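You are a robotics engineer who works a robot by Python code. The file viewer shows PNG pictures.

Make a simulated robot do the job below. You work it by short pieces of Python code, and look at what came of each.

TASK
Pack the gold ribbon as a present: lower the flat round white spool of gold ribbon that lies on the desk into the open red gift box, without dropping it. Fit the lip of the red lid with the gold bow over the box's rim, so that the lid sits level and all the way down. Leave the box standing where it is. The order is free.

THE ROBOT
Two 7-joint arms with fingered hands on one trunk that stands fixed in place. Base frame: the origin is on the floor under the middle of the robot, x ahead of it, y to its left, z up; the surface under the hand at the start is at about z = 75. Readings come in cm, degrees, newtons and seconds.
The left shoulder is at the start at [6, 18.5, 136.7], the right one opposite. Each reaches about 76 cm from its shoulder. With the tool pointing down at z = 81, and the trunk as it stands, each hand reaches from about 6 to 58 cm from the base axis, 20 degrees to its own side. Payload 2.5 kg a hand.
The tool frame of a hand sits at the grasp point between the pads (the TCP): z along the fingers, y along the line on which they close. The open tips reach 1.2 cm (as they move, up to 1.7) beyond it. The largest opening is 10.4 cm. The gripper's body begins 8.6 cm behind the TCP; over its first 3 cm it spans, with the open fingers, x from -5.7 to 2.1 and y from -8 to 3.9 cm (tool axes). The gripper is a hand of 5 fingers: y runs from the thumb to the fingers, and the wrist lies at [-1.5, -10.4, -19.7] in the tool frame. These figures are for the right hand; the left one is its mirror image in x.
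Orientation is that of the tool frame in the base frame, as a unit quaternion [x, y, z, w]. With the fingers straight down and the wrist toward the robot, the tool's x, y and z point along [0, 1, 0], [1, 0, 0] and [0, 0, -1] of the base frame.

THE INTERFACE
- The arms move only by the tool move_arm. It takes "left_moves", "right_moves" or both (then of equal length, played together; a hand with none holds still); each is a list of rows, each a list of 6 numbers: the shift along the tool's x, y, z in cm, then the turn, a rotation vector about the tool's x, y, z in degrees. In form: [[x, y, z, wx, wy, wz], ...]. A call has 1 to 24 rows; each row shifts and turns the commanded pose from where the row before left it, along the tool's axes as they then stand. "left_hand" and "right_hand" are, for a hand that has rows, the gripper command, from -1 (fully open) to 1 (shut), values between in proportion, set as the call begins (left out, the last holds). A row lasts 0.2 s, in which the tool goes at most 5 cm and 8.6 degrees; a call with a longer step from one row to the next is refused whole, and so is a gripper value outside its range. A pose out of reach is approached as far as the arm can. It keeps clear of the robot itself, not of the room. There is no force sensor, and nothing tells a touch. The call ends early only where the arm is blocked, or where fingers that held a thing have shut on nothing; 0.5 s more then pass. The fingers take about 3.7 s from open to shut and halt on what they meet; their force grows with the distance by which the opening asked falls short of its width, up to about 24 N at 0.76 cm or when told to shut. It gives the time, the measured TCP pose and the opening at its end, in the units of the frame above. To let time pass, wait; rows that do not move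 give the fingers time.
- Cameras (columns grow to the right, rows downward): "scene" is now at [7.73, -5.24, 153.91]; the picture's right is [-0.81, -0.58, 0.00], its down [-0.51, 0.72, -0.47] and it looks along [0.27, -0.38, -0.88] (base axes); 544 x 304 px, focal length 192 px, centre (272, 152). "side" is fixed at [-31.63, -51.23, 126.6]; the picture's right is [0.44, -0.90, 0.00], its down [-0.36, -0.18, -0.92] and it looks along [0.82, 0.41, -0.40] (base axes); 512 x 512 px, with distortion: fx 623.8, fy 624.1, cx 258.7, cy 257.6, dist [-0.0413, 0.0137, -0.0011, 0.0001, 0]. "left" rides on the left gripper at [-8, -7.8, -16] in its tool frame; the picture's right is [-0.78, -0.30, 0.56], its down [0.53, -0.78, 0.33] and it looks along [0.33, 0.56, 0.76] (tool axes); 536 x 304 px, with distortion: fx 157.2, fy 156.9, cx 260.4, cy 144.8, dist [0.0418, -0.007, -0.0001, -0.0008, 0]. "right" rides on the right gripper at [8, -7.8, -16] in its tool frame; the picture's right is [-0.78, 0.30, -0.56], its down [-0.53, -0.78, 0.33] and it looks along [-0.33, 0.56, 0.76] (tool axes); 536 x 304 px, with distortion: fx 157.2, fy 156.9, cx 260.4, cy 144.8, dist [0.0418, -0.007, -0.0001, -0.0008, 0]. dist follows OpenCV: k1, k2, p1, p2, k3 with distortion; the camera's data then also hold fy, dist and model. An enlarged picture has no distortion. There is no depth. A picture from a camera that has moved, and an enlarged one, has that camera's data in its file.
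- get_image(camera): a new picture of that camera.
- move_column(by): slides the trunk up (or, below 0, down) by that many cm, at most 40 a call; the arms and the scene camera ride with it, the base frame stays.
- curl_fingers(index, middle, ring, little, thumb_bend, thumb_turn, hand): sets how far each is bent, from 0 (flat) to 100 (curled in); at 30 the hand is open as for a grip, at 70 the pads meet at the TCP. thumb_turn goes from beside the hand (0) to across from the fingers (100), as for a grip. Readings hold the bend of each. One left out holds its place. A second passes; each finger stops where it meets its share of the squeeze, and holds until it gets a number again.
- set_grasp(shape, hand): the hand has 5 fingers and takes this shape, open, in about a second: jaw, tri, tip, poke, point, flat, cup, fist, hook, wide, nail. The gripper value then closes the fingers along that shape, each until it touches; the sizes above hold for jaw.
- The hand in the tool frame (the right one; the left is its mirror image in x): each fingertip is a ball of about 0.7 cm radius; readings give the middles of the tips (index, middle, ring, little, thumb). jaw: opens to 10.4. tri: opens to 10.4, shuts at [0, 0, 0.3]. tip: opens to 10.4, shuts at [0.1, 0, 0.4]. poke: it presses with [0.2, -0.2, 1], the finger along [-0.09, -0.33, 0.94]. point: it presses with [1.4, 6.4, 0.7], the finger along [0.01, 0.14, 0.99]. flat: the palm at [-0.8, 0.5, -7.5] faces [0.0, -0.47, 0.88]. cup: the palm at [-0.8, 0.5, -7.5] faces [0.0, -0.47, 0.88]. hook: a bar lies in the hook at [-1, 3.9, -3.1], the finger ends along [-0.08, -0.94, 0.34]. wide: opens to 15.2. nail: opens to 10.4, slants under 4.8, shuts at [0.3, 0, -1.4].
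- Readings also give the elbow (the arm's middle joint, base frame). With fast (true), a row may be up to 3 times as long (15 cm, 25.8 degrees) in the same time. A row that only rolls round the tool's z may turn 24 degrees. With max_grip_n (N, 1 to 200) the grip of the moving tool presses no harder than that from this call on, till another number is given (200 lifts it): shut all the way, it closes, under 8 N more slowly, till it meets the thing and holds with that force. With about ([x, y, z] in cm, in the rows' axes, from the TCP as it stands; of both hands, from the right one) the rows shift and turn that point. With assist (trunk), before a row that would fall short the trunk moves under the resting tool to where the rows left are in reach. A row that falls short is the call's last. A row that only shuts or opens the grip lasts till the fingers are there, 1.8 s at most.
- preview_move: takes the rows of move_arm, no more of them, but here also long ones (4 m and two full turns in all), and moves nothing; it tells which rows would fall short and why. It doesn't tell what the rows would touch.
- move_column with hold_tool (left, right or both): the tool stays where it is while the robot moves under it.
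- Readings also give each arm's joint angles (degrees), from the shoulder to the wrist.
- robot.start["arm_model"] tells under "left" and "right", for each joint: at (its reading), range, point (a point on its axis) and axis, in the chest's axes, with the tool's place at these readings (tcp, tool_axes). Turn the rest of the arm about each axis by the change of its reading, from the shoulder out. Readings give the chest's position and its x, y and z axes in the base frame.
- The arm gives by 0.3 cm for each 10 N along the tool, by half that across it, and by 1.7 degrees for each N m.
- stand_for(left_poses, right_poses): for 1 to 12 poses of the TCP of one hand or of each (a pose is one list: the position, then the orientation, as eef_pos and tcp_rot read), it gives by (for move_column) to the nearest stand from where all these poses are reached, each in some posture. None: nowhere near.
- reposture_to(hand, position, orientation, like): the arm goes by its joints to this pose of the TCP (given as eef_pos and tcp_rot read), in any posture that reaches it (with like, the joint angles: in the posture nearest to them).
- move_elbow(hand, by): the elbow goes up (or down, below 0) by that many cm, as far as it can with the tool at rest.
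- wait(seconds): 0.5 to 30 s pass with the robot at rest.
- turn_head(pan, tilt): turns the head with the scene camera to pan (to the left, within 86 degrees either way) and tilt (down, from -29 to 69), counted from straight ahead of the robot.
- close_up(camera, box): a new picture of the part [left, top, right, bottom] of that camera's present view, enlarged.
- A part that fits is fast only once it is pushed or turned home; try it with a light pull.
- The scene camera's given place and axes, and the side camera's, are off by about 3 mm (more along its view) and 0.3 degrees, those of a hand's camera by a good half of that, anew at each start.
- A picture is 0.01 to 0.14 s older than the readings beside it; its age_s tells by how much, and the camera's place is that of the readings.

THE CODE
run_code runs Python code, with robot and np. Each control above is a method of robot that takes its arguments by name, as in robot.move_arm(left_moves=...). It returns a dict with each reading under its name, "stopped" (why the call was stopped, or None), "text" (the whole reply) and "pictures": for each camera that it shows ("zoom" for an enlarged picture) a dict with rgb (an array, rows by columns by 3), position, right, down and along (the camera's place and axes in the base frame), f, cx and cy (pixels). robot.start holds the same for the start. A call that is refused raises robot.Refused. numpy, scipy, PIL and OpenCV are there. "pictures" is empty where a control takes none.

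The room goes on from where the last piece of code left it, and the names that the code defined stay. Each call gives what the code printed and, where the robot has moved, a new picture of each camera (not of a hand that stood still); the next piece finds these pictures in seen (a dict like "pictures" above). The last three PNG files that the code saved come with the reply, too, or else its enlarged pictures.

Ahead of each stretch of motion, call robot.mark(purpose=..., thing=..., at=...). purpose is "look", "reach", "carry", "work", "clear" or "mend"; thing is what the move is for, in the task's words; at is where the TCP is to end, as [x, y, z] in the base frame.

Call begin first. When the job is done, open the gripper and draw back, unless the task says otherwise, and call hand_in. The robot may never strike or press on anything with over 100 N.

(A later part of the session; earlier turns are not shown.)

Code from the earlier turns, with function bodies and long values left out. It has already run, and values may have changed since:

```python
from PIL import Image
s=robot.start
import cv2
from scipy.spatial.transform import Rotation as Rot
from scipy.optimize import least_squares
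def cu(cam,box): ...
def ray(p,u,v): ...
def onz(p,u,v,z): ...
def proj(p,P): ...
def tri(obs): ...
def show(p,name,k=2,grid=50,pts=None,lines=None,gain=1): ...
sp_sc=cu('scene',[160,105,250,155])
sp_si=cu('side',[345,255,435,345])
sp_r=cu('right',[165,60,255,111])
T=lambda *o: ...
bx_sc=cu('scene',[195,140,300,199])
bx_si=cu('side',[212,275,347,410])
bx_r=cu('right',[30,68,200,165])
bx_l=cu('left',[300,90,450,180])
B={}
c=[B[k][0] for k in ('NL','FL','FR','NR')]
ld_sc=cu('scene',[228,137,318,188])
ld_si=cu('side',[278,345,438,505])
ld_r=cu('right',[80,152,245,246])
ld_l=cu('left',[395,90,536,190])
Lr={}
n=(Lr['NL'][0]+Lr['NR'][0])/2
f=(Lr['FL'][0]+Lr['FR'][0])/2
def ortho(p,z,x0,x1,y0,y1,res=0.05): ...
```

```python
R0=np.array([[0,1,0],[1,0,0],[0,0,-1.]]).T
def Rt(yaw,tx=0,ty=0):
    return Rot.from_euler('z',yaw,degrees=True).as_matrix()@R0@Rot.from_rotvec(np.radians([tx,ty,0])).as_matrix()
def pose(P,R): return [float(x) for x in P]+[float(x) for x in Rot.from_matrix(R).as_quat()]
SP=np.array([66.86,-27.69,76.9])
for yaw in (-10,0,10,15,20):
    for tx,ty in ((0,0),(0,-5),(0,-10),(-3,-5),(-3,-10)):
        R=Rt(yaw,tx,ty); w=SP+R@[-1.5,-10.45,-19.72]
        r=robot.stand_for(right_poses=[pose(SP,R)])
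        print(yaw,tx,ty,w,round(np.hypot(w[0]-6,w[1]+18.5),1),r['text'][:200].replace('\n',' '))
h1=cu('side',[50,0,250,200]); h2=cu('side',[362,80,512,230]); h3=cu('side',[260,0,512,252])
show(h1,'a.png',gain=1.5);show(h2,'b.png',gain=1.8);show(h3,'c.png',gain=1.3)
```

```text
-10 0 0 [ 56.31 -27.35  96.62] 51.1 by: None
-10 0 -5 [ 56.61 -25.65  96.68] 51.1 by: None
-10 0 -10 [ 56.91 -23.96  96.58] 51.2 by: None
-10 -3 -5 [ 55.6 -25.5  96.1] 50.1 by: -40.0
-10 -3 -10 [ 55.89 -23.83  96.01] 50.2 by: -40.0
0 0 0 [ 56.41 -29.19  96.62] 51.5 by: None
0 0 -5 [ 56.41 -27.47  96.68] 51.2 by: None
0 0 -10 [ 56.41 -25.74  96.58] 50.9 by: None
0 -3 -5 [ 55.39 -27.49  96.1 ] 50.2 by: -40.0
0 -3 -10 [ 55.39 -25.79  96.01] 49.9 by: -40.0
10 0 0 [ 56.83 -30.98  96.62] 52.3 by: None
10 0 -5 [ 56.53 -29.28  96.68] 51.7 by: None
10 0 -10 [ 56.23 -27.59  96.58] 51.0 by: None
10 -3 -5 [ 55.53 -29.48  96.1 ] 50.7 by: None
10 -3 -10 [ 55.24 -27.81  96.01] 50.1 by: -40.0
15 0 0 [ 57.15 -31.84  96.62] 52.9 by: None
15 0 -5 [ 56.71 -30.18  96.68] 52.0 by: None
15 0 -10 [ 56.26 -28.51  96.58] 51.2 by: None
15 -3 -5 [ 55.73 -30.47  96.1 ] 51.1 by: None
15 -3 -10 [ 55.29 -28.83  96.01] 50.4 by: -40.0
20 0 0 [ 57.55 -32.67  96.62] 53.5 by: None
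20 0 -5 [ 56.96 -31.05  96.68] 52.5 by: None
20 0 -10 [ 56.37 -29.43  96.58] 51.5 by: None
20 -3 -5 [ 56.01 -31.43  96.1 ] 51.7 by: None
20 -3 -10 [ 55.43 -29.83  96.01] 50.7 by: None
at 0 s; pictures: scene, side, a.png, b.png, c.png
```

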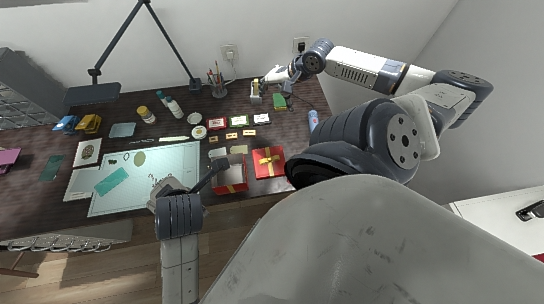

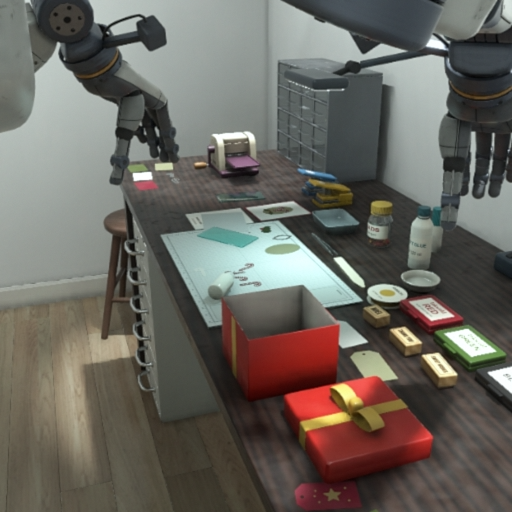

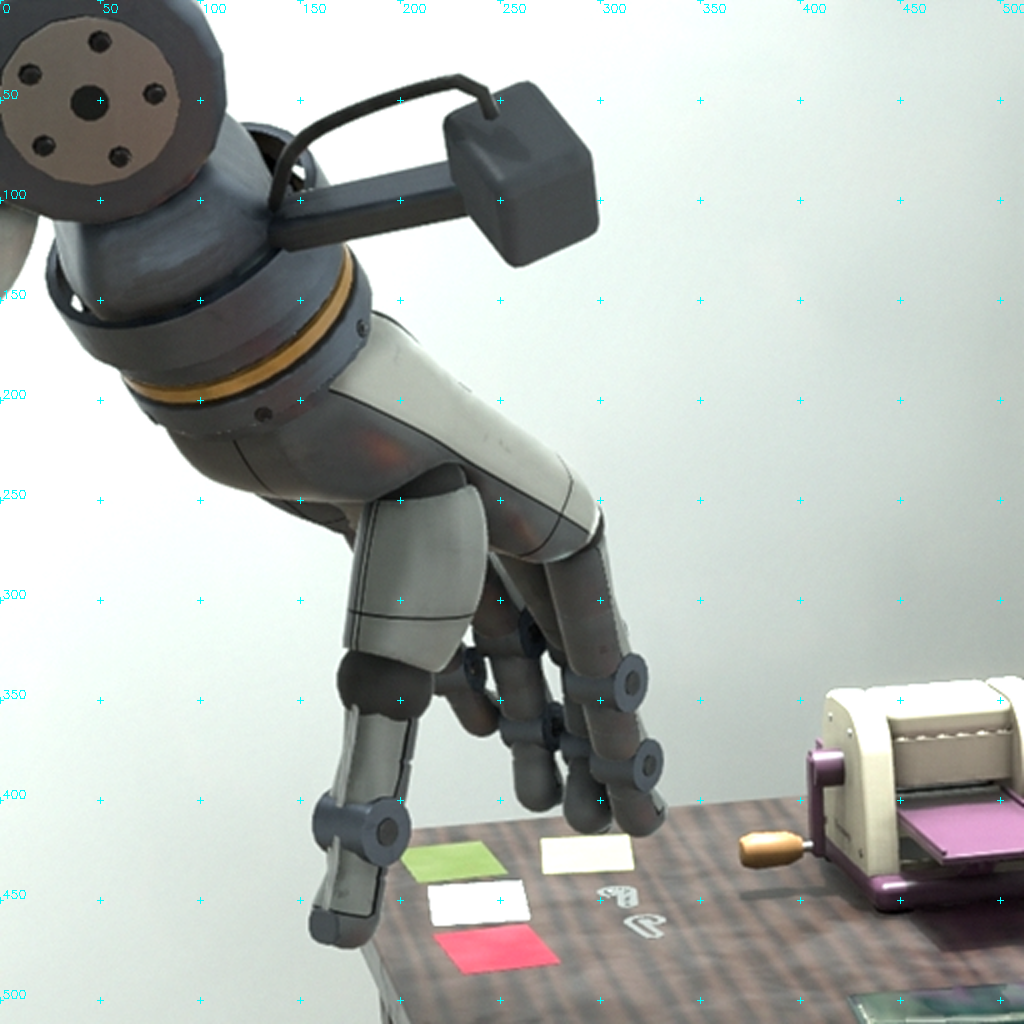

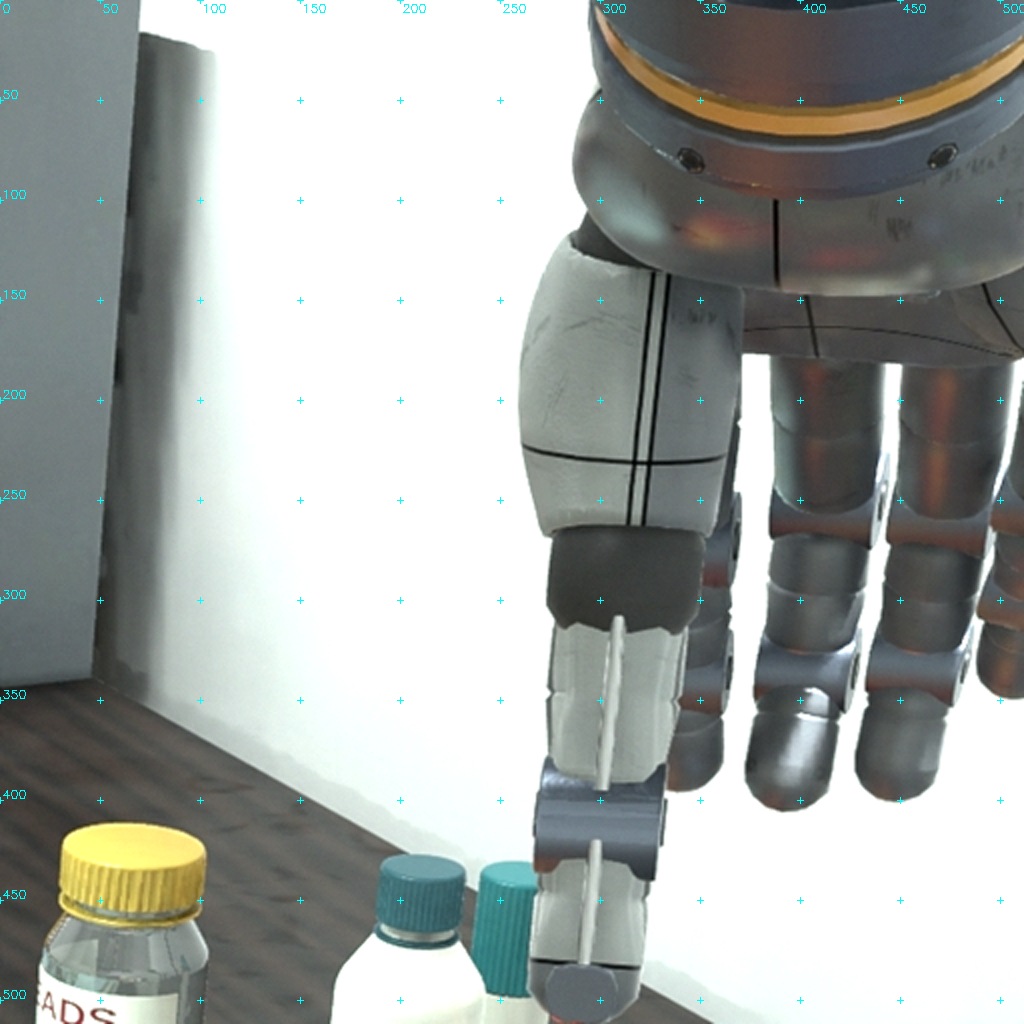

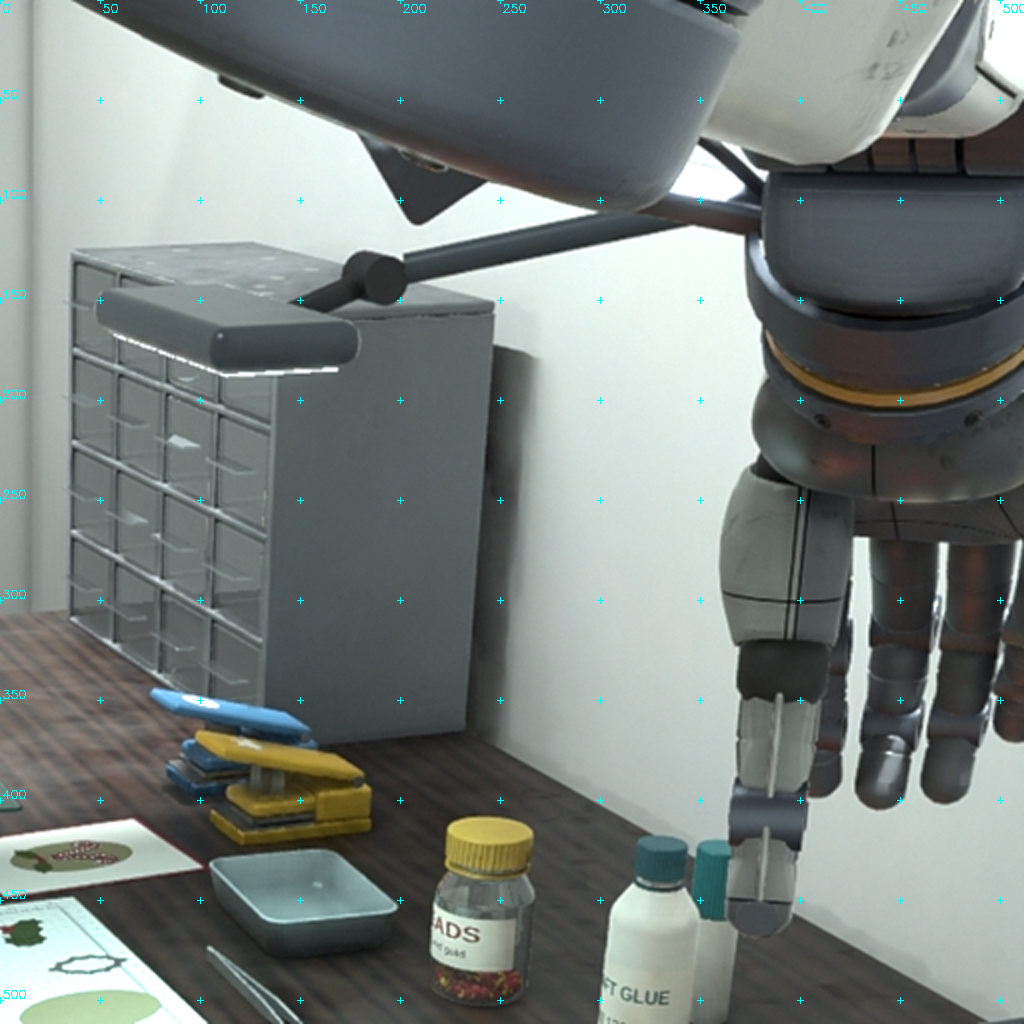

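```python
AM=s['arm_model']
def fk(hand,q):
    m=AM[hand]; R=np.eye(3); t=np.zeros(3); pts=[]
    for i in range(7):
        p=np.array(m['point'][i]); a=np.array(m['axis'][i]); a/=np.linalg.norm(a)
        pts.append(R@p+t)
        Ri=Rot.from_rotvec(a*np.radians(q[i]-m['at'][i])).as_matrix()
        t=R@(p-Ri@p)+t; R=R@Ri
    return R@np.array(m['tcp'])+t, R@np.array(m['tool_axes']).T, np.array(pts)
for e in (2,10,20,30,35,40,50):
    q=list(AM['right']['at']); q[3]=e
    P,R,pts=fk('right',q); print(e,np.linalg.norm(pts[5]-pts[1]))
cur={h:(np.array(s[h+'_eef_pos'],float),Rot.from_quat(s[h+'_tcp_rot']).as_matrix()) for h in ('left','right')}
def row(a,b):
    return [float(x) for x in np.r_[a[1].T@(b[0]-a[0]),np.degrees(Rot.from_matrix(a[1].T@b[1]).as_rotvec())]]
for dz in (40,34):
  for yaw,tx,ty in ((15,0,0),(15,0,-5),(15,0,-10),(15,-2,-8),(15,-3,-10),(10,-3,-10),(10,-6,-10)):
    R=Rt(yaw,tx,ty);P=SP+[0,0,dz]; w=P+R@[-1.5,-10.45,-19.72]
    r=robot.preview_move(right_moves=[row(cur['right'],(P,R))])
    print(dz,yaw,tx,ty,round(np.linalg.norm(w-[6,-18.5,136.73]),2),r['text'][:600])
print(r.keys())
```

```text
2 53.05314125199294
10 53.138754716050556
20 52.881913844114855
30 52.22275676573258
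35 51.74376023632488
40 51.16630573453824
50 49.72061069344361
40 15 0 0 52.87 every row is in reach
right fingertips at the last pose, as now bent (base frame): [[72.3, -25.7, 116.7], [72.8, -27.3, 116.6], [73.3, -29.0, 117.0], [73.5, -30.5, 118.9], [61.2, -29.3, 116.8]]
40 15 0 -5 52.04 every row is in reach
right fingertips at the last pose, as now bent (base frame): [[72.3, -25.8, 116.6], [72.9, -27.4, 116.7], [73.3, -29.0, 117.3], [73.4, -30.3, 119.3], [61.2, -29.3, 116.8]]
40 15 0 -10 51.25 every row is in reach
right fingertips at the last pose, as now bent (base frame): [[72.3, -25.8, 116.6], [72.9, -27.4, 116.8], [73.3, -28.9, 117.5], [73.4, -30.1, 119.6], [61.2, -29.4, 116.8]]
40 15 -2 -8 50.96 every row is in reach
right fingertips at the last pose, as now bent (base frame): [[72.3, -25.8, 116.8], [72.9, -27.4, 117.0], [73.3, -29.0, 117.6], [73.3, -30.2, 119.7], [61.2, -29.4, 116.6]]
40 15 -3 -10 50.37 every row is in reach
right fingertips at the last pose, as now bent (base frame): [[72.3, -25.8, 116.9], [72.9, -27.4, 117.1], [73.2, -28.9, 117.8], [73.2, -30.1, 119.9], [61.2, -29.4, 116.5]]
40 10 -3 -10 50.11 every row is in reach
right fingertips at the last pose, as now bent (base frame): [[72.5, -26.2, 116.9], [72.9, -27.9, 117.1], [73.1, -29.5, 117.8], [73.0, -30.7, 119.9], [61.1, -28.9, 116.5]]
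40 10 -6 -10 49.22 every row is in reach
right fingertips at the last pose, as now bent (base frame): [[72.5, -26.2, 117.2], [72.9, -27.9, 117.4], [73.1, -29.5, 118.1], [72.9, -30.7, 120.2], [61.1, -28.9, 116.2]]
34 15 0 0 53.22 every row is in reach
right fingertips at the last pose, as now bent (base frame): [[72.3, -25.7, 110.7], [72.8, -27.4, 110.6], [73.3, -29.0, 111.0], [73.5, -30.5, 112.9], [61.2, -29.3, 110.8]]
34 15 0 -5 52.39 every row is in reach
right fingertips at the last pose, as now bent (base frame): [[72.3, -25.8, 110.6], [72.9, -27.4, 110.7], [73.3, -29.0, 111.3], [73.4, -30.3, 113.3], [61.2, -29.3, 110.8]]
34 15 0 -10 51.62 every row is in reach
right fingertips at the last pose, as now bent (base frame): [[72.3, -25.8, 110.6], [72.9, -27.4, 110.8], [73.3, -29.0, 111.5], [73.4, -30.1, 113.6], [61.2, -29.4, 110.8]]
34 15 -2 -8 51.37 every row is in reach
right fingertips at the last pose, as now bent (base frame): [[72.3, -25.8, 110.8], [72.9, -27.4, 111.0], [73.3, -29.0, 111.6], [73.3, -30.2, 113.7], [61.2, -29.4, 110.6]]
34 15 -3 -10 50.81 every row is in reach
right fingertips at the last pose, as now bent (base frame): [[72.3, -25.8, 110.9], [72.9, -27.4, 111.1], [73.2, -28.9, 111.8], [73.2, -30.1, 113.9], [61.2, -29.4, 110.5]]
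34 10 -3 -10 50.56 every row is in reach
right fingertips at the last pose, as now bent (base frame): [[72.5, -26.3, 110.9], [72.9, -27.9, 111.1], [73.1, -29.5, 111.8], [73.0, -30.7, 113.9], [61.1, -28.9, 110.5]]
34 10 -6 -10 49.75 every row is in reach
right fingertips at the last pose, as now bent (base frame): [[72.5, -26.2, 111.2], [72.9, -27.9, 111.4], [73.1, -29.5, 112.1], [72.9, -30.7, 114.2], [61.1, -28.9, 110.2]]
dict_keys(['stopped', 'text', 'every row is in reach', 'right fingertips at the last pose, as now bent (base frame)', 'pictures'])
at 0 s; pictures: scene, side
```

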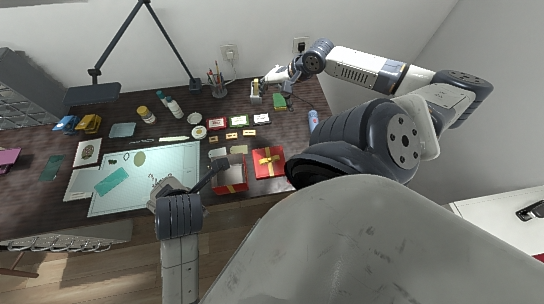

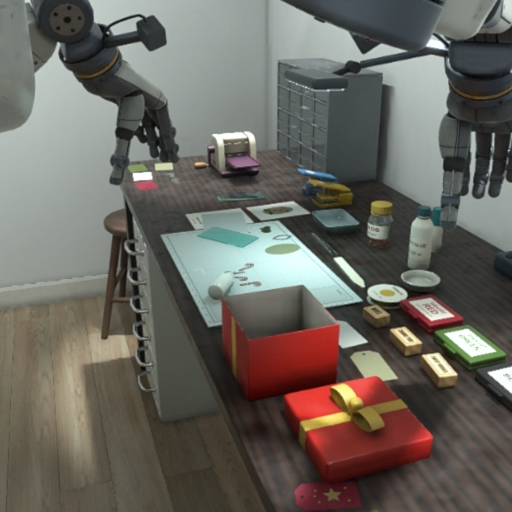

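```python
def ontoolx(p,u,v,hand,x):
    o,d=ray(p,u/2,v/2);P,R=cur[hand]; o=R.T@(o-P); d=R.T@d
    return o+d*(x-o[0])/d[0]
for n_,u,v,x in (('thumb tip',343,920,0),('thumb IP',386,831,-1.1),('thumb MCP',386,685,0),('idx PIP',631,683,-1.9),('idx DIP',648,765,-1.65),('idx tip',637,808,-.62),('idx MCP',575,540,-1.3),('thumb base',425,490,0)):
    print(n_,ontoolx(h1,u,v,'left',x))
S=s['pictures']
print('lamp joint',tri([(S['scene'],95,72),(h3,188,139)]))
print('lamp head near',tri([(S['scene'],118,98),(h3,107,172)]))
print('lamp base',onz(S['scene'],195,86,78))
print('dish',T((sp_sc,419,161),(sp_r,749,230),(sp_si,857,262)))
print('glue cap',tri([(S['side'],424,209),(S['right'],247,40)]))
print('NOEL corner FL',T((sp_sc,590,393),(sp_r,412,405),(sp_si,360,563)))
print('NOEL corner FR',T((sp_sc,697,373),(sp_r,465,533),(sp_si,514,683)))
print('pad corner',T((sp_sc,567,298),(sp_r,572,392),(sp_si,626,514)))
# bundle adjustment: each camera has a mount error
OBS=[ # list of point observations: (camname,pic,u,v) in 2x px
 [('sc',sp_sc,472,324),('si',sp_si,479.5,429.5),('r',sp_r,519.5,281.5)],
 [('sc',sp_sc,477,435),('si',sp_si,204,519),('r',sp_r,347,287)],
 [('sc',sp_sc,595,275),('si',sp_si,724,528),('r',sp_r,619,424)],
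 [('sc',sp_sc,592,186),('si',sp_si,975,487),('r',sp_r,754,428)],
 [('sc',bx_sc,172,493),('si',bx_si,72,168),('r',bx_r,127,61),('l',bx_l,235,418)],
 [('sc',bx_sc,165,177),('si',bx_si,692,71),('r',bx_r,703,95),('l',bx_l,336,78)],
 [('sc',bx_sc,498,128),('si',bx_si,966,372),('r',bx_r,791,430),('l',bx_l,843,78)],
 [('sc',bx_sc,531,437),('si',bx_si,277,497),('r',bx_r,198,501),('l',bx_l,747,521)],
 [('sc',bx_sc,559,515),('si',bx_si,281,961),('r',bx_r,307,596),('l',bx_l,711,588)],
 [('sc',ld_sc,507,463),('si',ld_si,140,490),('r',ld_r,200,319),('l',ld_l,711,500)],
 [('sc',ld_sc,556,456),('si',ld_si,177,547),('r',ld_r,212,377),('l',ld_l,822,518)],
 [('sc',ld_sc,448,126),('si',ld_si,777,345),('r',ld_r,685,177),('l',ld_l,772,54)],
 [('sc',ld_sc,496,120),('si',ld_si,826,398),('r',ld_r,697,222),('l',ld_l,877,54)],
 [('sc',ld_sc,238,96),('si',ld_si,762,213),('r',bx_r,1006,517)],  # tag corner (on the desk)
]
def adj(p,e):
    Rc=np.c_[p['right'],p['down'],p['along']]; R2=Rc@Rot.from_rotvec(np.radians(e[3:])).as_matrix()
    q=dict(p); q['position']=p['position']+Rc@e[:3]; q['right'],q['down'],q['along']=R2.T; return q
CN=['sc','si','r','l']; SG={'sc':[.2,.2,.35,.2,.2,.2],'si':[.2,.2,.35,.2,.2,.2],'r':[.11,.11,.2,.11,.11,.11],'l':[.11,.11,.2,.11,.11,.11]}
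FIX=[]
def ba():
    X0=np.array([tri([(p,u/2,v/2) for c,p,u,v in o])[0] for o in OBS])
    def res(x):
        E=dict(zip(CN,x[:24].reshape(4,6))); X=x[24:].reshape(-1,3); r=[E[c]/SG[c] for c in CN]
        for o,P in zip(OBS,X):
            for c,p,u,v in o: r.append((proj(adj(p,E[c]),P)[0]-[u/2,v/2])/0.8)
        for c,p,u,v,P,sg in FIX: r.append((proj(adj(p,E[c]),P)[0]-[u/2,v/2])/sg)
        return np.concatenate(r)
    o=least_squares(res,np.r_[np.zeros(24),X0.ravel()],loss='soft_l1',f_scale=2)
    C=np.linalg.inv(o.jac.T@o.jac)
    return dict(zip(CN,o.x[:24].reshape(4,6))),o.x[24:].reshape(-1,3),np.sqrt(np.diag(C))[24:].reshape(-1,3),o
tipw=lambda h,i: cur[h][0]+cur[h][1]@np.array(s[h+'_fingertips'][i])
E,X,SD,o=ba()
print(E);print(np.c_[X,SD]);print(np.abs(o.fun).max(),o.fun.std())
show(adj(h1,E['si']),'a.png',gain=1.5,pts=[tipw('left',i) for i in range(5)]);show(adj(h2,E['si']),'b.png',gain=1.5,pts=[tipw('right',i) for i in range(5)])
```

```text
thumb tip [ 0.   -5.52  0.2 ]
thumb IP [-1.1  -4.97 -2.  ]
thumb MCP [ 0.   -3.12 -5.04]
idx PIP [-1.9   4.51 -3.8 ]
idx DIP [-1.65  5.46 -1.4 ]
idx tip [-0.62  6.35  0.09]
idx MCP [-1.3   3.25 -7.61]
thumb base [ 0.   -1.01 -9.35]
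lamp joint (array([ 81.35, -14.3 , 113.2 ]), [0.26, 0.26])
lamp head near (array([ 67.59, -12.11, 111.97]), [0.11, 0.11])
lamp base [ 89.27 -47.17  78.  ]
dish (array([ 73.79, -31.89,  77.66]), [0.25, 0.01, 0.27])
glue cap (array([ 85.22, -29.49,  87.38]), [0.34, 0.34])
NOEL corner FL (array([ 60.1 , -27.76,  77.7 ]), [0.24, 0.06, 0.17])
NOEL corner FR (array([ 57.4 , -30.79,  77.79]), [0.29, 0.15, 0.17])
pad corner (array([ 64.35, -30.64,  77.19]), [0.24, 0.03, 0.22])
{'sc': array([-0.07, -0.03, -0.39,  0.05,  0.03,  0.17]), 'si': array([ 0.03, -0.12, -0.35, -0.1 , -0.16,  0.11]), 'r': array([-0.15, -0.02,  0.05,  0.03,  0.  ,  0.1 ]), 'l': array([ 0.08, -0.07, -0.09,  0.01,  0.02, -0.13])}
[[ 66.99 -27.6   76.73   0.33   0.12   0.34]
 [ 63.66 -24.23  75.93   0.31   0.12   0.34]
 [ 64.35 -32.08  77.25   0.31   0.13   0.33]
 [ 67.52 -35.18  77.19   0.33   0.14   0.34]
 [ 38.81  -9.97  84.9    0.16   0.12   0.26]
 [ 47.99 -19.16  84.92   0.2    0.11   0.26]
 [ 38.78 -28.31  84.95   0.16   0.11   0.25]
 [ 29.66 -19.13  84.87   0.12   0.1    0.24]
 [ 29.63 -19.15  75.29   0.13   0.11   0.29]
 [ 25.32 -28.38  78.15   0.12   0.11   0.27]
 [ 24.06 -29.66  78.18   0.12   0.11   0.27]
 [ 35.17 -38.23  78.23   0.15   0.13   0.28]
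 [ 33.88 -39.53  78.22   0.14   0.14   0.28]
 [ 43.87 -35.83  75.31   0.19   0.13   0.31]]
2.2264334328414037 0.5524123422601657
at 0 s; pictures: a.png, b.png
```

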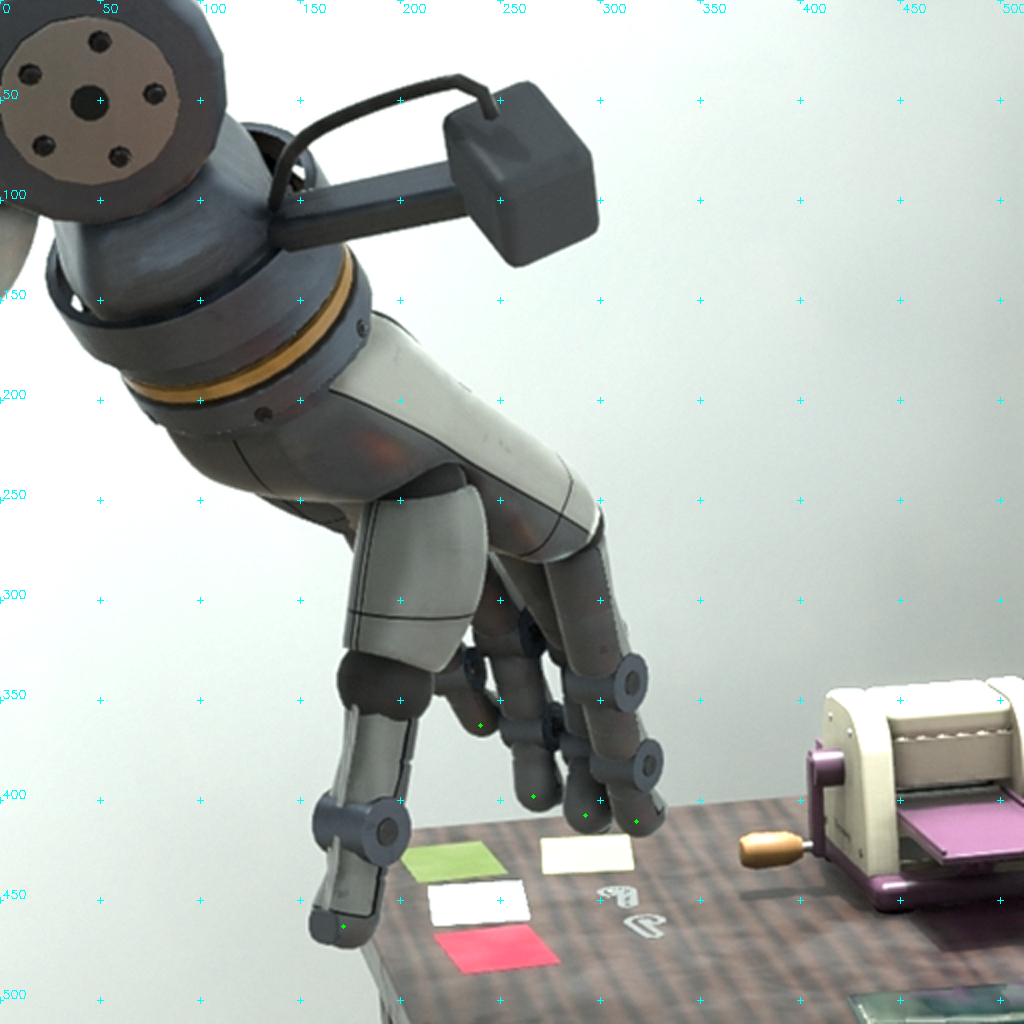

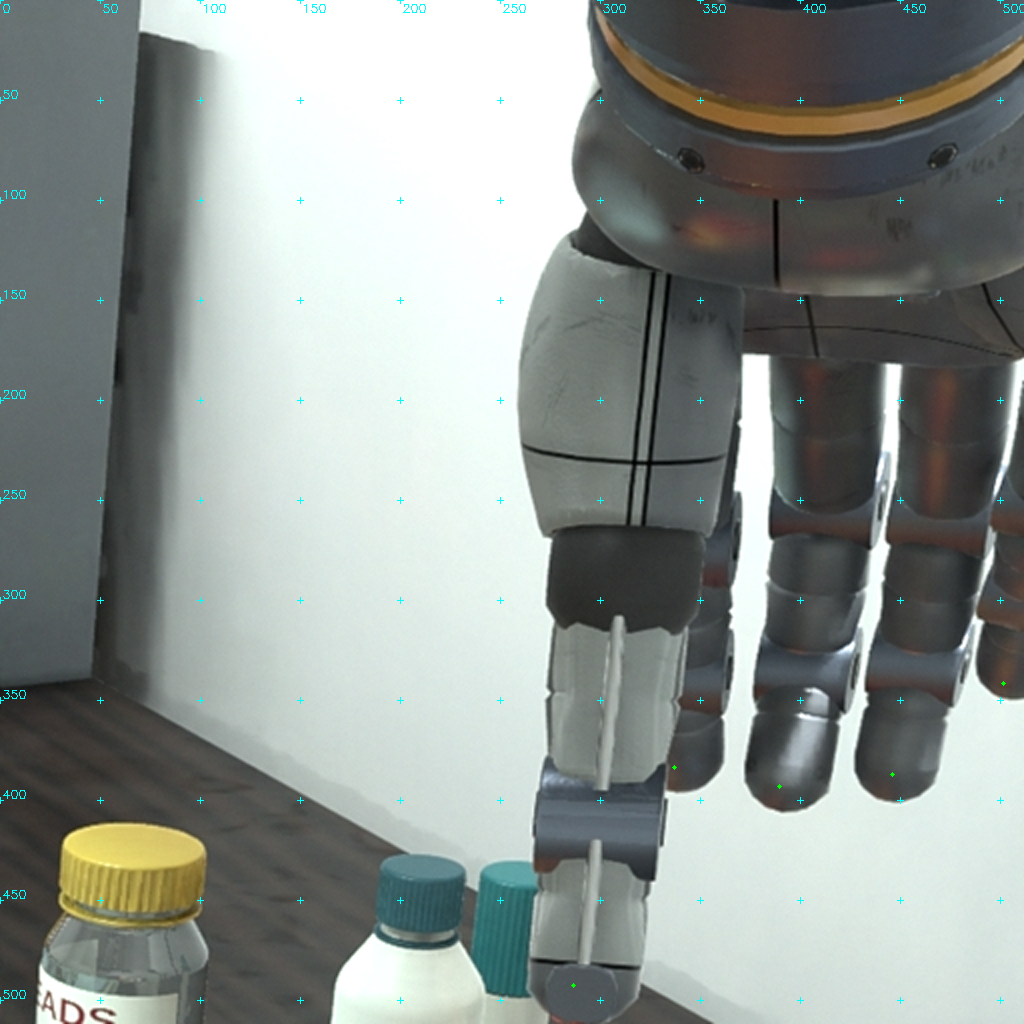

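```python
from scipy.spatial.transform import Slerp
last=None
def upd(r,verbose=True):
    global last
    last=r
    for h in ('left','right'):
        if h+'_eef_pos' in r: cur[h]=(np.array(r[h+'_eef_pos'],float),Rot.from_quat(r[h+'_tcp_rot']).as_matrix())
    if verbose:
        print('stopped',r['stopped'],'|',{k:r[k] for k in r if k.startswith('right_') or k in('clock','chest position')})
    return r
def path(a,b,n,via=None):
    ts=np.arange(n+1)/n; ss=0.35*ts+0.65*(3*ts**2-2*ts**3)
    sl=Slerp([0,1],Rot.from_matrix([a[1],b[1]]))
    cp=[np.array(a[0],float)]+[np.array(v,float) for v in (via or [])]+[np.array(b[0],float)]
    def bez(t):
        q=list(cp)
        while len(q)>1: q=[(1-t)*q[i]+t*q[i+1] for i in range(len(q)-1)]
        return q[0]
    return [(bez(t),sl(min(t,1)).as_matrix()) for t in ss]
def rows(ps): return [row(ps[i],ps[i+1]) for i in range(len(ps)-1)]
def mx(rw): a=np.array(rw); return np.linalg.norm(a[:,:3],axis=1).max(),np.linalg.norm(a[:,3:],axis=1).max()
gv=lambda w,W=10.4: 1-2*w/W
RG=Rt(15,-1,-7)
rr=rows(path(cur['right'],(np.array([66.3,-27.7,118.5]),RG),14))
lr=rows(path(cur['left'],(np.array([30,18,106.]),cur['left'][1]),14))
print(mx(rr),mx(lr))
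pv=robot.preview_move(right_moves=rr,left_moves=lr); print(pv['text'])
if 'every row is in reach' in pv['text']:
    robot.mark(purpose='reach',thing='spool of gold ribbon',at=[66.9,-27.5,76.8])
    upd(robot.set_grasp(shape='tri',hand='right'))
    upd(robot.move_arm(right_moves=rr,left_moves=lr,right_hand=gv(8.7)))
    print(last['text'])
```

```text
(np.float64(3.6509023408554975), np.float64(1.5511154011735095)) (np.float64(1.9685307975527682), np.float64(0.0))
left hand would fall short: row 8, 9, 10, 11, 12, 13, 14 (row 8: joint 4 at its end (1 is at the shoulder); short by 0.7 cm and 0.0 degrees; the last pose is in reach with the trunk moved by 5.0 cm; with assist the robot looks for a place from which the rows are in reach)
left fingertips at the last pose, as now bent (base frame): [[35.8, 17.3, 105.7], [35.9, 19.0, 105.6], [36.0, 20.7, 106.0], [35.7, 22.2, 107.9], [24.1, 17.9, 105.8]]
right fingertips at the last pose, as now bent (base frame): [[71.8, -25.8, 118.3], [72.3, -27.4, 118.5], [72.7, -29.0, 119.1], [72.8, -30.3, 121.1], [60.6, -29.4, 118.3]]
at 0 s; pictures: scene, side
```

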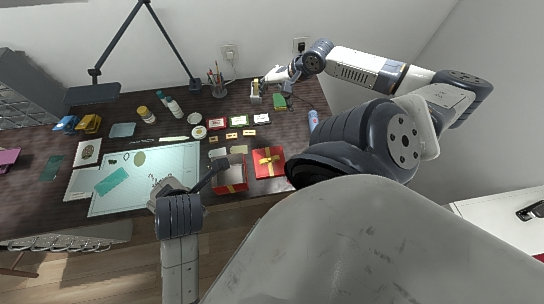

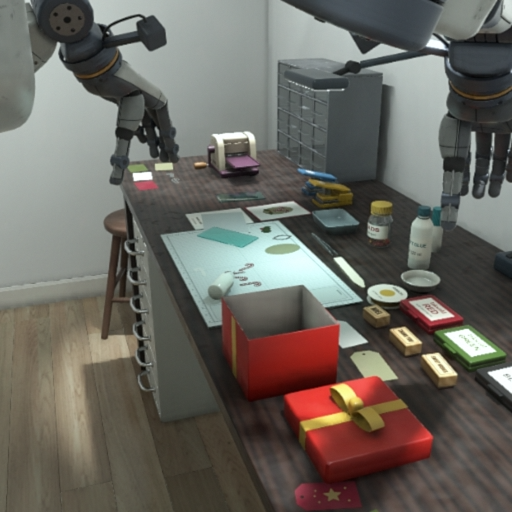

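```python
lr=rows(path(cur['left'],(np.array([39,18,105.2]),cur['left'][1]),14,via=[[38,6,105.2]]))
pv=robot.preview_move(right_moves=rr,left_moves=lr); print(pv['text'])
if 'every row is in reach' in pv['text']:
    robot.mark(purpose='reach',thing='spool of gold ribbon',at=[66.9,-27.5,76.8])
    upd(robot.set_grasp(shape='tri',hand='right'))
    upd(robot.move_arm(right_moves=rr,left_moves=lr,right_hand=gv(8.7)))
    print(last['text'])
```

```text
every row is in reach
left fingertips at the last pose, as now bent (base frame): [[44.8, 17.3, 104.9], [44.9, 19.0, 104.8], [45.0, 20.7, 105.2], [44.7, 22.2, 107.1], [33.1, 17.9, 105.0]]
right fingertips at the last pose, as now bent (base frame): [[71.8, -25.8, 118.3], [72.3, -27.4, 118.5], [72.7, -29.0, 119.1], [72.8, -30.3, 121.1], [60.6, -29.4, 118.3]]
stopped None | {'clock': 0.9, 'right_eef_pos': [32.77, -42.47, 105.77], 'right_tcp_rot': [0.707, 0.707, 0.0, -0.001], 'right_width': 10.21, 'right_shape': 'tri', 'right_bend': [31.0, 30.0, 92.0, 92.0, 30.0, 97.0], 'right_fingertips': [[0.9, 5.83, 0.29], [-0.88, 5.92, 0.4], [-2.47, -0.83, -4.98], [-3.6, -0.95, -5.58], [0.03, -5.88, 0.18]], 'right_joint angles': [-56.9, 60.0, 46.7, 113.9, 69.0, -47.2, 1.3], 'right_elbow': [-3.34, -42.88, 128.83], 'chest position': [0.04, 0.0, 136.73]}
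stopped None | {'clock': 4.9, 'right_eef_pos': [66.19, -27.74, 118.58], 'right_tcp_rot': [0.61, 0.79, -0.031, 0.053], 'right_width': 8.76, 'right_shape': 'tri', 'right_bend': [37.0, 37.0, 95.0, 96.0, 37.0, 98.0], 'right_fingertips': [[0.92, 4.92, 0.44], [-0.99, 4.98, 0.46], [-2.51, -0.74, -5.48], [-3.67, -0.72, -6.17], [0.01, -5.05, 0.29]], 'right_joint angles': [73.7, 25.0, -32.7, 43.1, 43.5, -70.5, -15.4], 'right_elbow': [30.48, -28.95, 130.97], 'chest position': [0.04, 0.0, 136.74]}
clock: 4.9
left_eef_pos: [38.99, 17.93, 105.2]
left_tcp_rot: [0.707, 0.707, 0.0, 0.0]
left_width: 10.39
left_shape: jaw
left_bend: [30.0, 30.0, 30.0, 30.0, 30.0, 97.0]
left_fingertips: [[-0.62, 5.82, 0.28], [1.11, 5.93, 0.34], [2.85, 5.98, 0.0], [4.25, 5.68, -1.9], [0.01, -5.94, 0.18]]
left_joint angles: [2.5, 31.0, -14.8, 131.4, 15.4, -88.6, 30.3]
left_elbow: [8.99, 31.89, 113.62]
right_eef_pos: [66.19, -27.74, 118.58]
right_tcp_rot: [0.61, 0.79, -0.031, 0.053]
right_width: 8.76
right_shape: tri
right_bend: [37.0, 37.0, 95.0, 96.0, 37.0, 98.0]
right_fingertips: [[0.92, 4.92, 0.44], [-0.99, 4.98, 0.46], [-2.51, -0.74, -5.48], [-3.67, -0.72, -6.17], [0.01, -5.05, 0.29]]
right_joint angles: [73.7, 25.0, -32.7, 43.1, 43.5, -70.5, -15.4]
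right_elbow: [30.48, -28.95, 130.97]
left joints allow a turn about the tool's z of: [230.0, -60.0]
right joints allow a turn about the tool's z of: [70.0, -10.0]
trunk travel left (down, up): [-76.2, 17.8]
chest position: [0.04, 0.0, 136.74]
chest axes: [[1.0, 0.0, 0.0], [0.0, 1.0, 0.0], [0.0, 0.0, 1.0]]
head pan, tilt: [-54.6, 61.9]
at 5 s; pictures: scene, right, left, side
```

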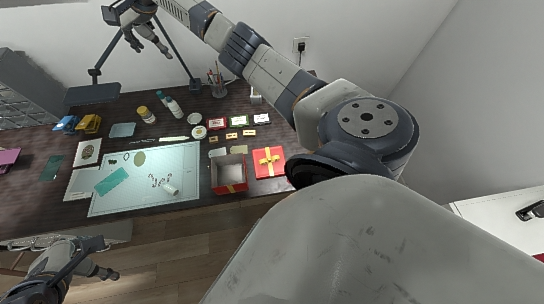

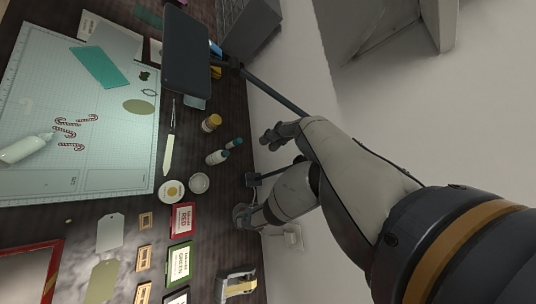

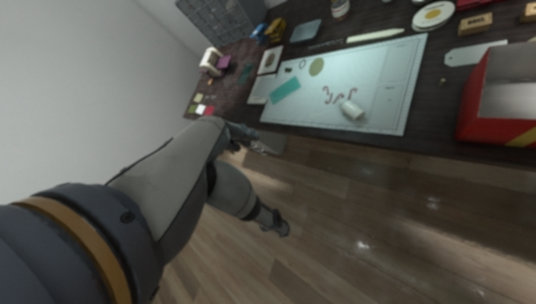

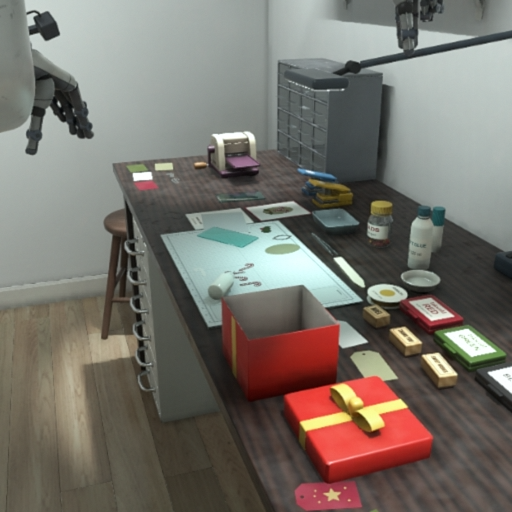

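```python
print('lamp corners',tri([(seen['right'],209,98),(seen['scene'],121,83)]),tri([(seen['right'],160,88),(seen['scene'],118,98)]))
print('cam',seen['right']['position'])
r2=cu('right',[110,165,210,225]); r2b=cu('right',[0,215,160,304]); l2=cu('left',[380,0,536,160]); bx_sc2=cu('scene',[195,140,300,199])
show(r2,'a.png');show(r2b,'b.png');show(bx_sc2,'c.png')
```

```text
lamp corners (array([ 74.37, -16.44, 110.67]), [0.2, 0.2]) (array([ 68.6 , -12.14, 111.2 ]), [0.04, 0.04])
cam [ 55.8  -20.37 133.5 ]
at 5 s; pictures: a.png, b.png, c.png
```

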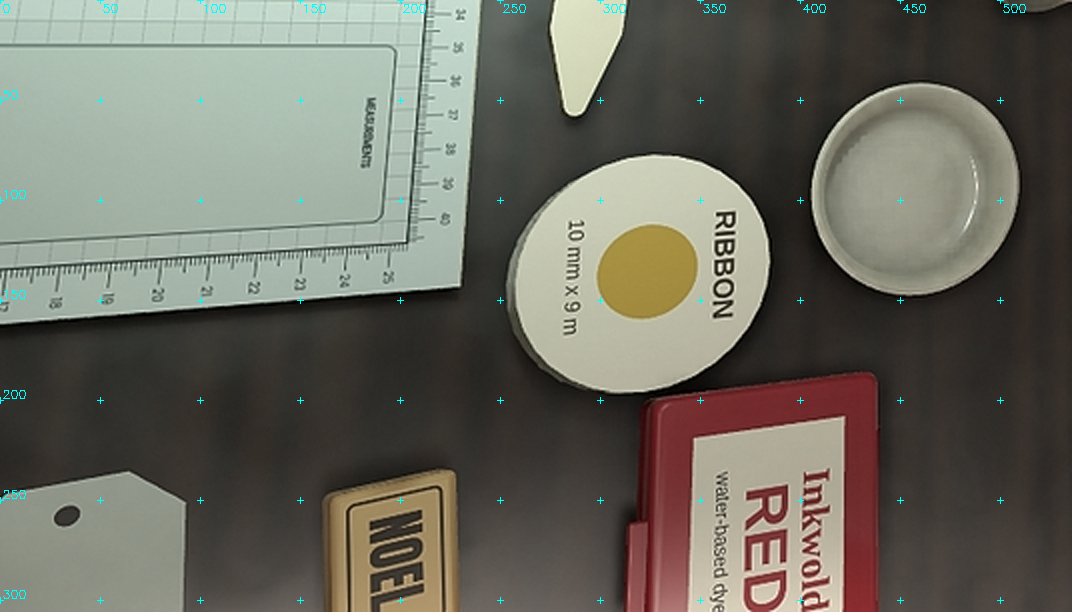

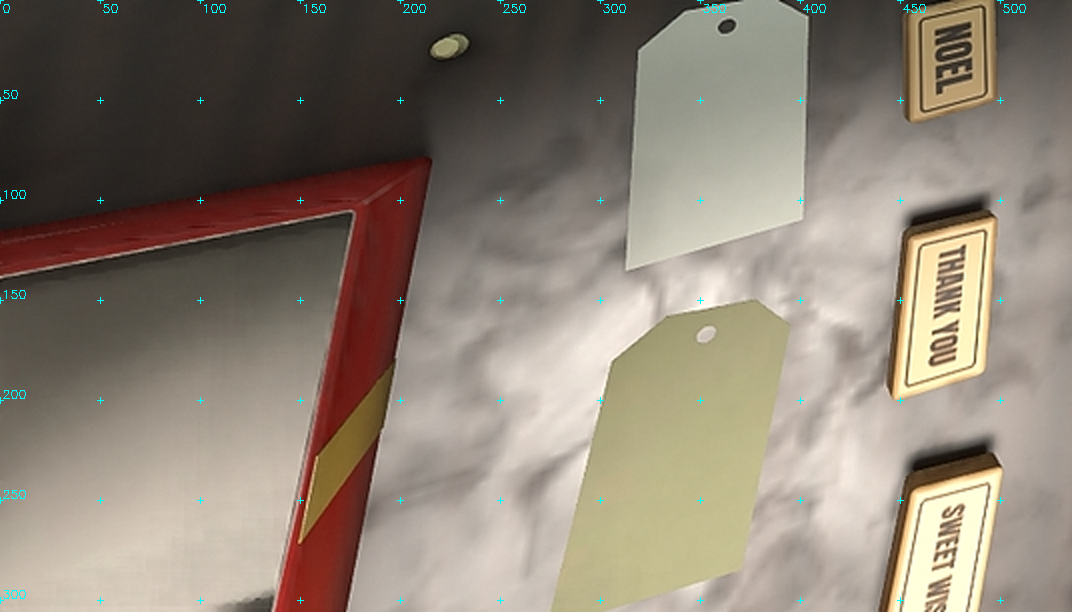

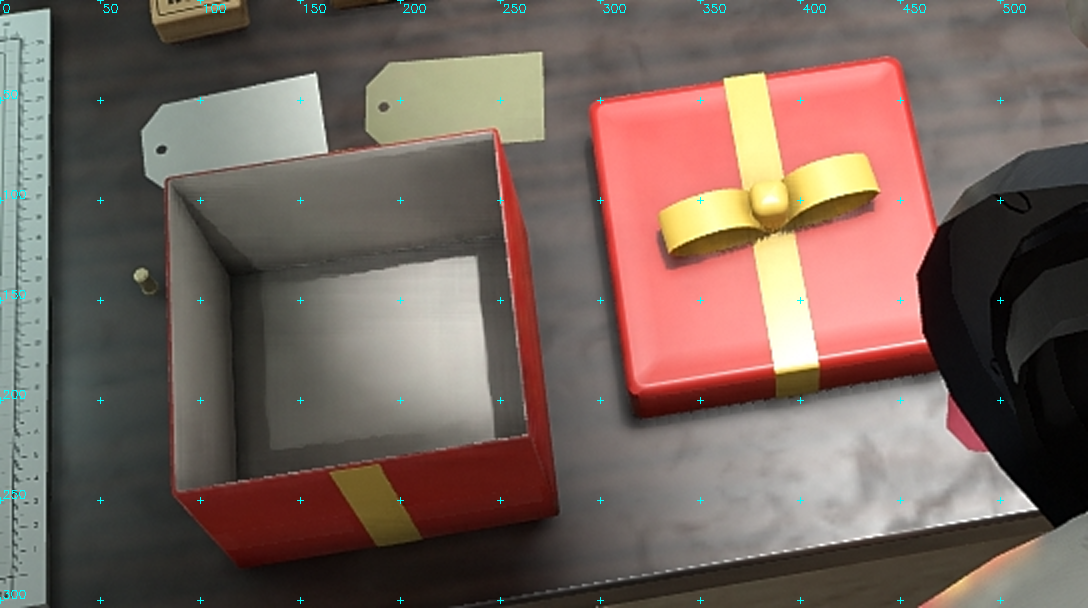

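```python
OBS[0].append(('r',r2,647,271.5)); OBS[1].append(('r',r2,461,287)); OBS[2].append(('r',r2,693,437)); OBS[3].append(('r',r2,845,415))
OBS[13].append(('r',r2b,742,569))
E,X,SD,o=ba(); print(E);print(np.c_[X,SD][[0,8,13]]);print(np.abs(o.fun).max(),o.fun.std())
upd(robot.move_column(by=-35))
g=robot.get_image(camera='right')['pictures']['right']
u,v=proj(g,X[0])[0]; print(u,v)
r3=cu('right',[u-110,v-62,u+110,v+63])
show(r3,'a.png')
```

```text
{'sc': array([-0.13, -0.06, -0.4 ,  0.05, -0.  ,  0.32]), 'si': array([-0.08, -0.15, -0.33, -0.08, -0.05,  0.23]), 'r': array([-0.11, -0.04,  0.1 ,  0.02, -0.01,  0.32]), 'l': array([ 0.03, -0.15, -0.03,  0.08, -0.02, -0.07])}
[[ 67.17 -27.67  76.71   0.14   0.12   0.14]
 [ 29.78 -19.1   75.28   0.11   0.1    0.16]
 [ 44.05 -35.85  75.23   0.12   0.12   0.14]]
2.934051935445222 0.6194170598566905
stopped None | {'clock': 9.8, 'right_eef_pos': [66.07, -27.68, 83.77], 'right_tcp_rot': [0.607, 0.792, -0.031, 0.053], 'right_width': 8.76, 'right_shape': 'tri', 'right_bend': [37.0, 37.0, 95.0, 96.0, 37.0, 98.0], 'right_fingertips': [[0.92, 4.92, 0.44], [-0.99, 4.98, 0.46], [-2.51, -0.74, -5.48], [-3.67, -0.72, -6.17], [0.01, -5.05, 0.29]], 'right_joint angles': [73.9, 24.9, -32.6, 42.5, 43.8, -70.3, -16.3], 'right_elbow': [30.56, -29.13, 96.53], 'chest position': [0.07, -0.0, 101.62]}
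231.2917113171588 174.038344712374
at 10 s; pictures: scene, right, left, side, a.png
```

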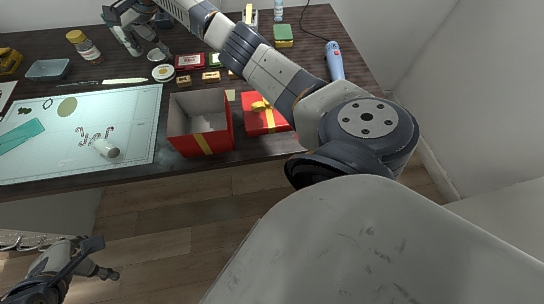

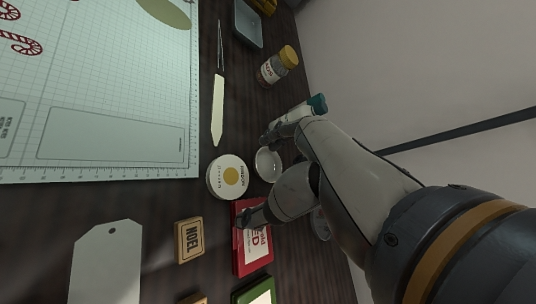

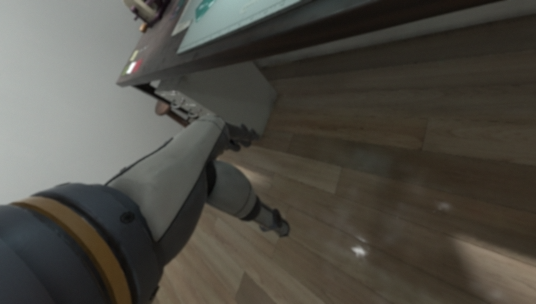

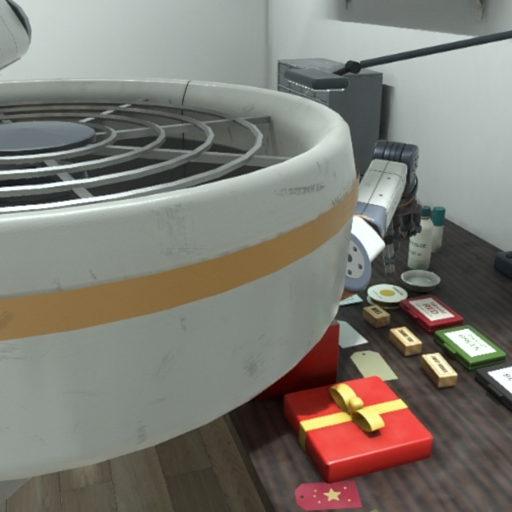

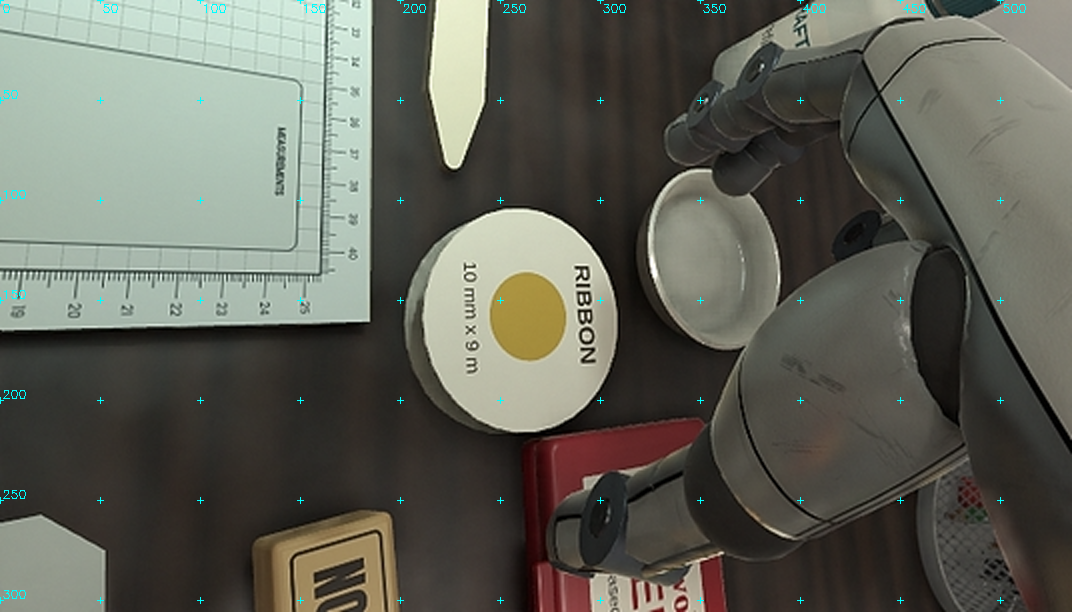

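```python
OBS[0].append(('r',r3,528.5,316)); OBS[1].append(('r',r3,369,322))
OBS.append([('r',r3,105,551),('r',r2,186,502),('r',sp_r,167,446),('sc',sp_sc,610,547)])
E,X,SD,o=ba(); print(E);print(np.c_[X,SD]);print(np.abs(o.fun).max(),o.fun.std())
C=X[0].copy()
th=np.linspace(0,2*np.pi,60)
circ=lambda c,r,z: np.c_[c[0]+r*np.cos(th),c[1]+r*np.sin(th),np.full(60,z)]
si3=cu('side',[345,225,445,325])
tw=[cur['right'][0]+cur['right'][1]@np.array(t) for t in last['right_fingertips']]
tg=np.array([np.r_[C[:2],76.45]+RG@np.array(last['right_fingertips'][i]) for i in (0,1,4)]); print(tg)
show(adj(r3,E['r']),'a.png',lines=[circ(C,3.5,C[2]),circ(C,3.5,C[2]-1.4)],pts=tw)
show(adj(si3,E['si']),'b.png',lines=[circ(C,3.5,C[2]),circ(C,3.5,C[2]-1.4)],pts=tw,gain=1.5)
show(adj(r2,E['r']),'c.png',lines=[circ(t,0.8,77.3) for t in tg])
```

```text
{'sc': array([-0.22, -0.11, -0.31,  0.  ,  0.12,  0.38]), 'si': array([-0.09, -0.23, -0.34, -0.17,  0.  ,  0.34]), 'r': array([-0.03, -0.12,  0.16, -0.23, -0.09,  0.3 ]), 'l': array([ 0.08, -0.15, -0.03,  0.09,  0.02, -0.01])}
[[ 67.06 -27.79  76.62   0.13   0.11   0.14]
 [ 63.75 -24.41  75.82   0.13   0.11   0.15]
 [ 64.48 -32.24  77.09   0.13   0.12   0.14]
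 [ 67.62 -35.37  77.03   0.13   0.12   0.14]
 [ 38.97 -10.02  84.86   0.11   0.09   0.16]
 [ 48.14 -19.25  84.83   0.13   0.1    0.15]
 [ 38.89 -28.38  84.87   0.12   0.1    0.14]
 [ 29.78 -19.15  84.84   0.1    0.09   0.15]
 [ 29.73 -19.15  75.25   0.11   0.1    0.16]
 [ 25.39 -28.38  78.1    0.11   0.1    0.15]
 [ 24.12 -29.66  78.13   0.11   0.1    0.15]
 [ 35.23 -38.28  78.13   0.12   0.11   0.15]
 [ 33.93 -39.58  78.12   0.12   0.11   0.15]
 [ 43.91 -35.93  75.22   0.12   0.11   0.14]
 [ 56.31 -23.8   75.36   0.11   0.1    0.15]]
2.6973746047737217 0.709765187547946
[[ 71.59 -25.68  75.99]
 [ 72.14 -27.5   76.2 ]
 [ 62.19 -29.13  76.07]]
at 10 s; pictures: a.png, b.png, c.png
```

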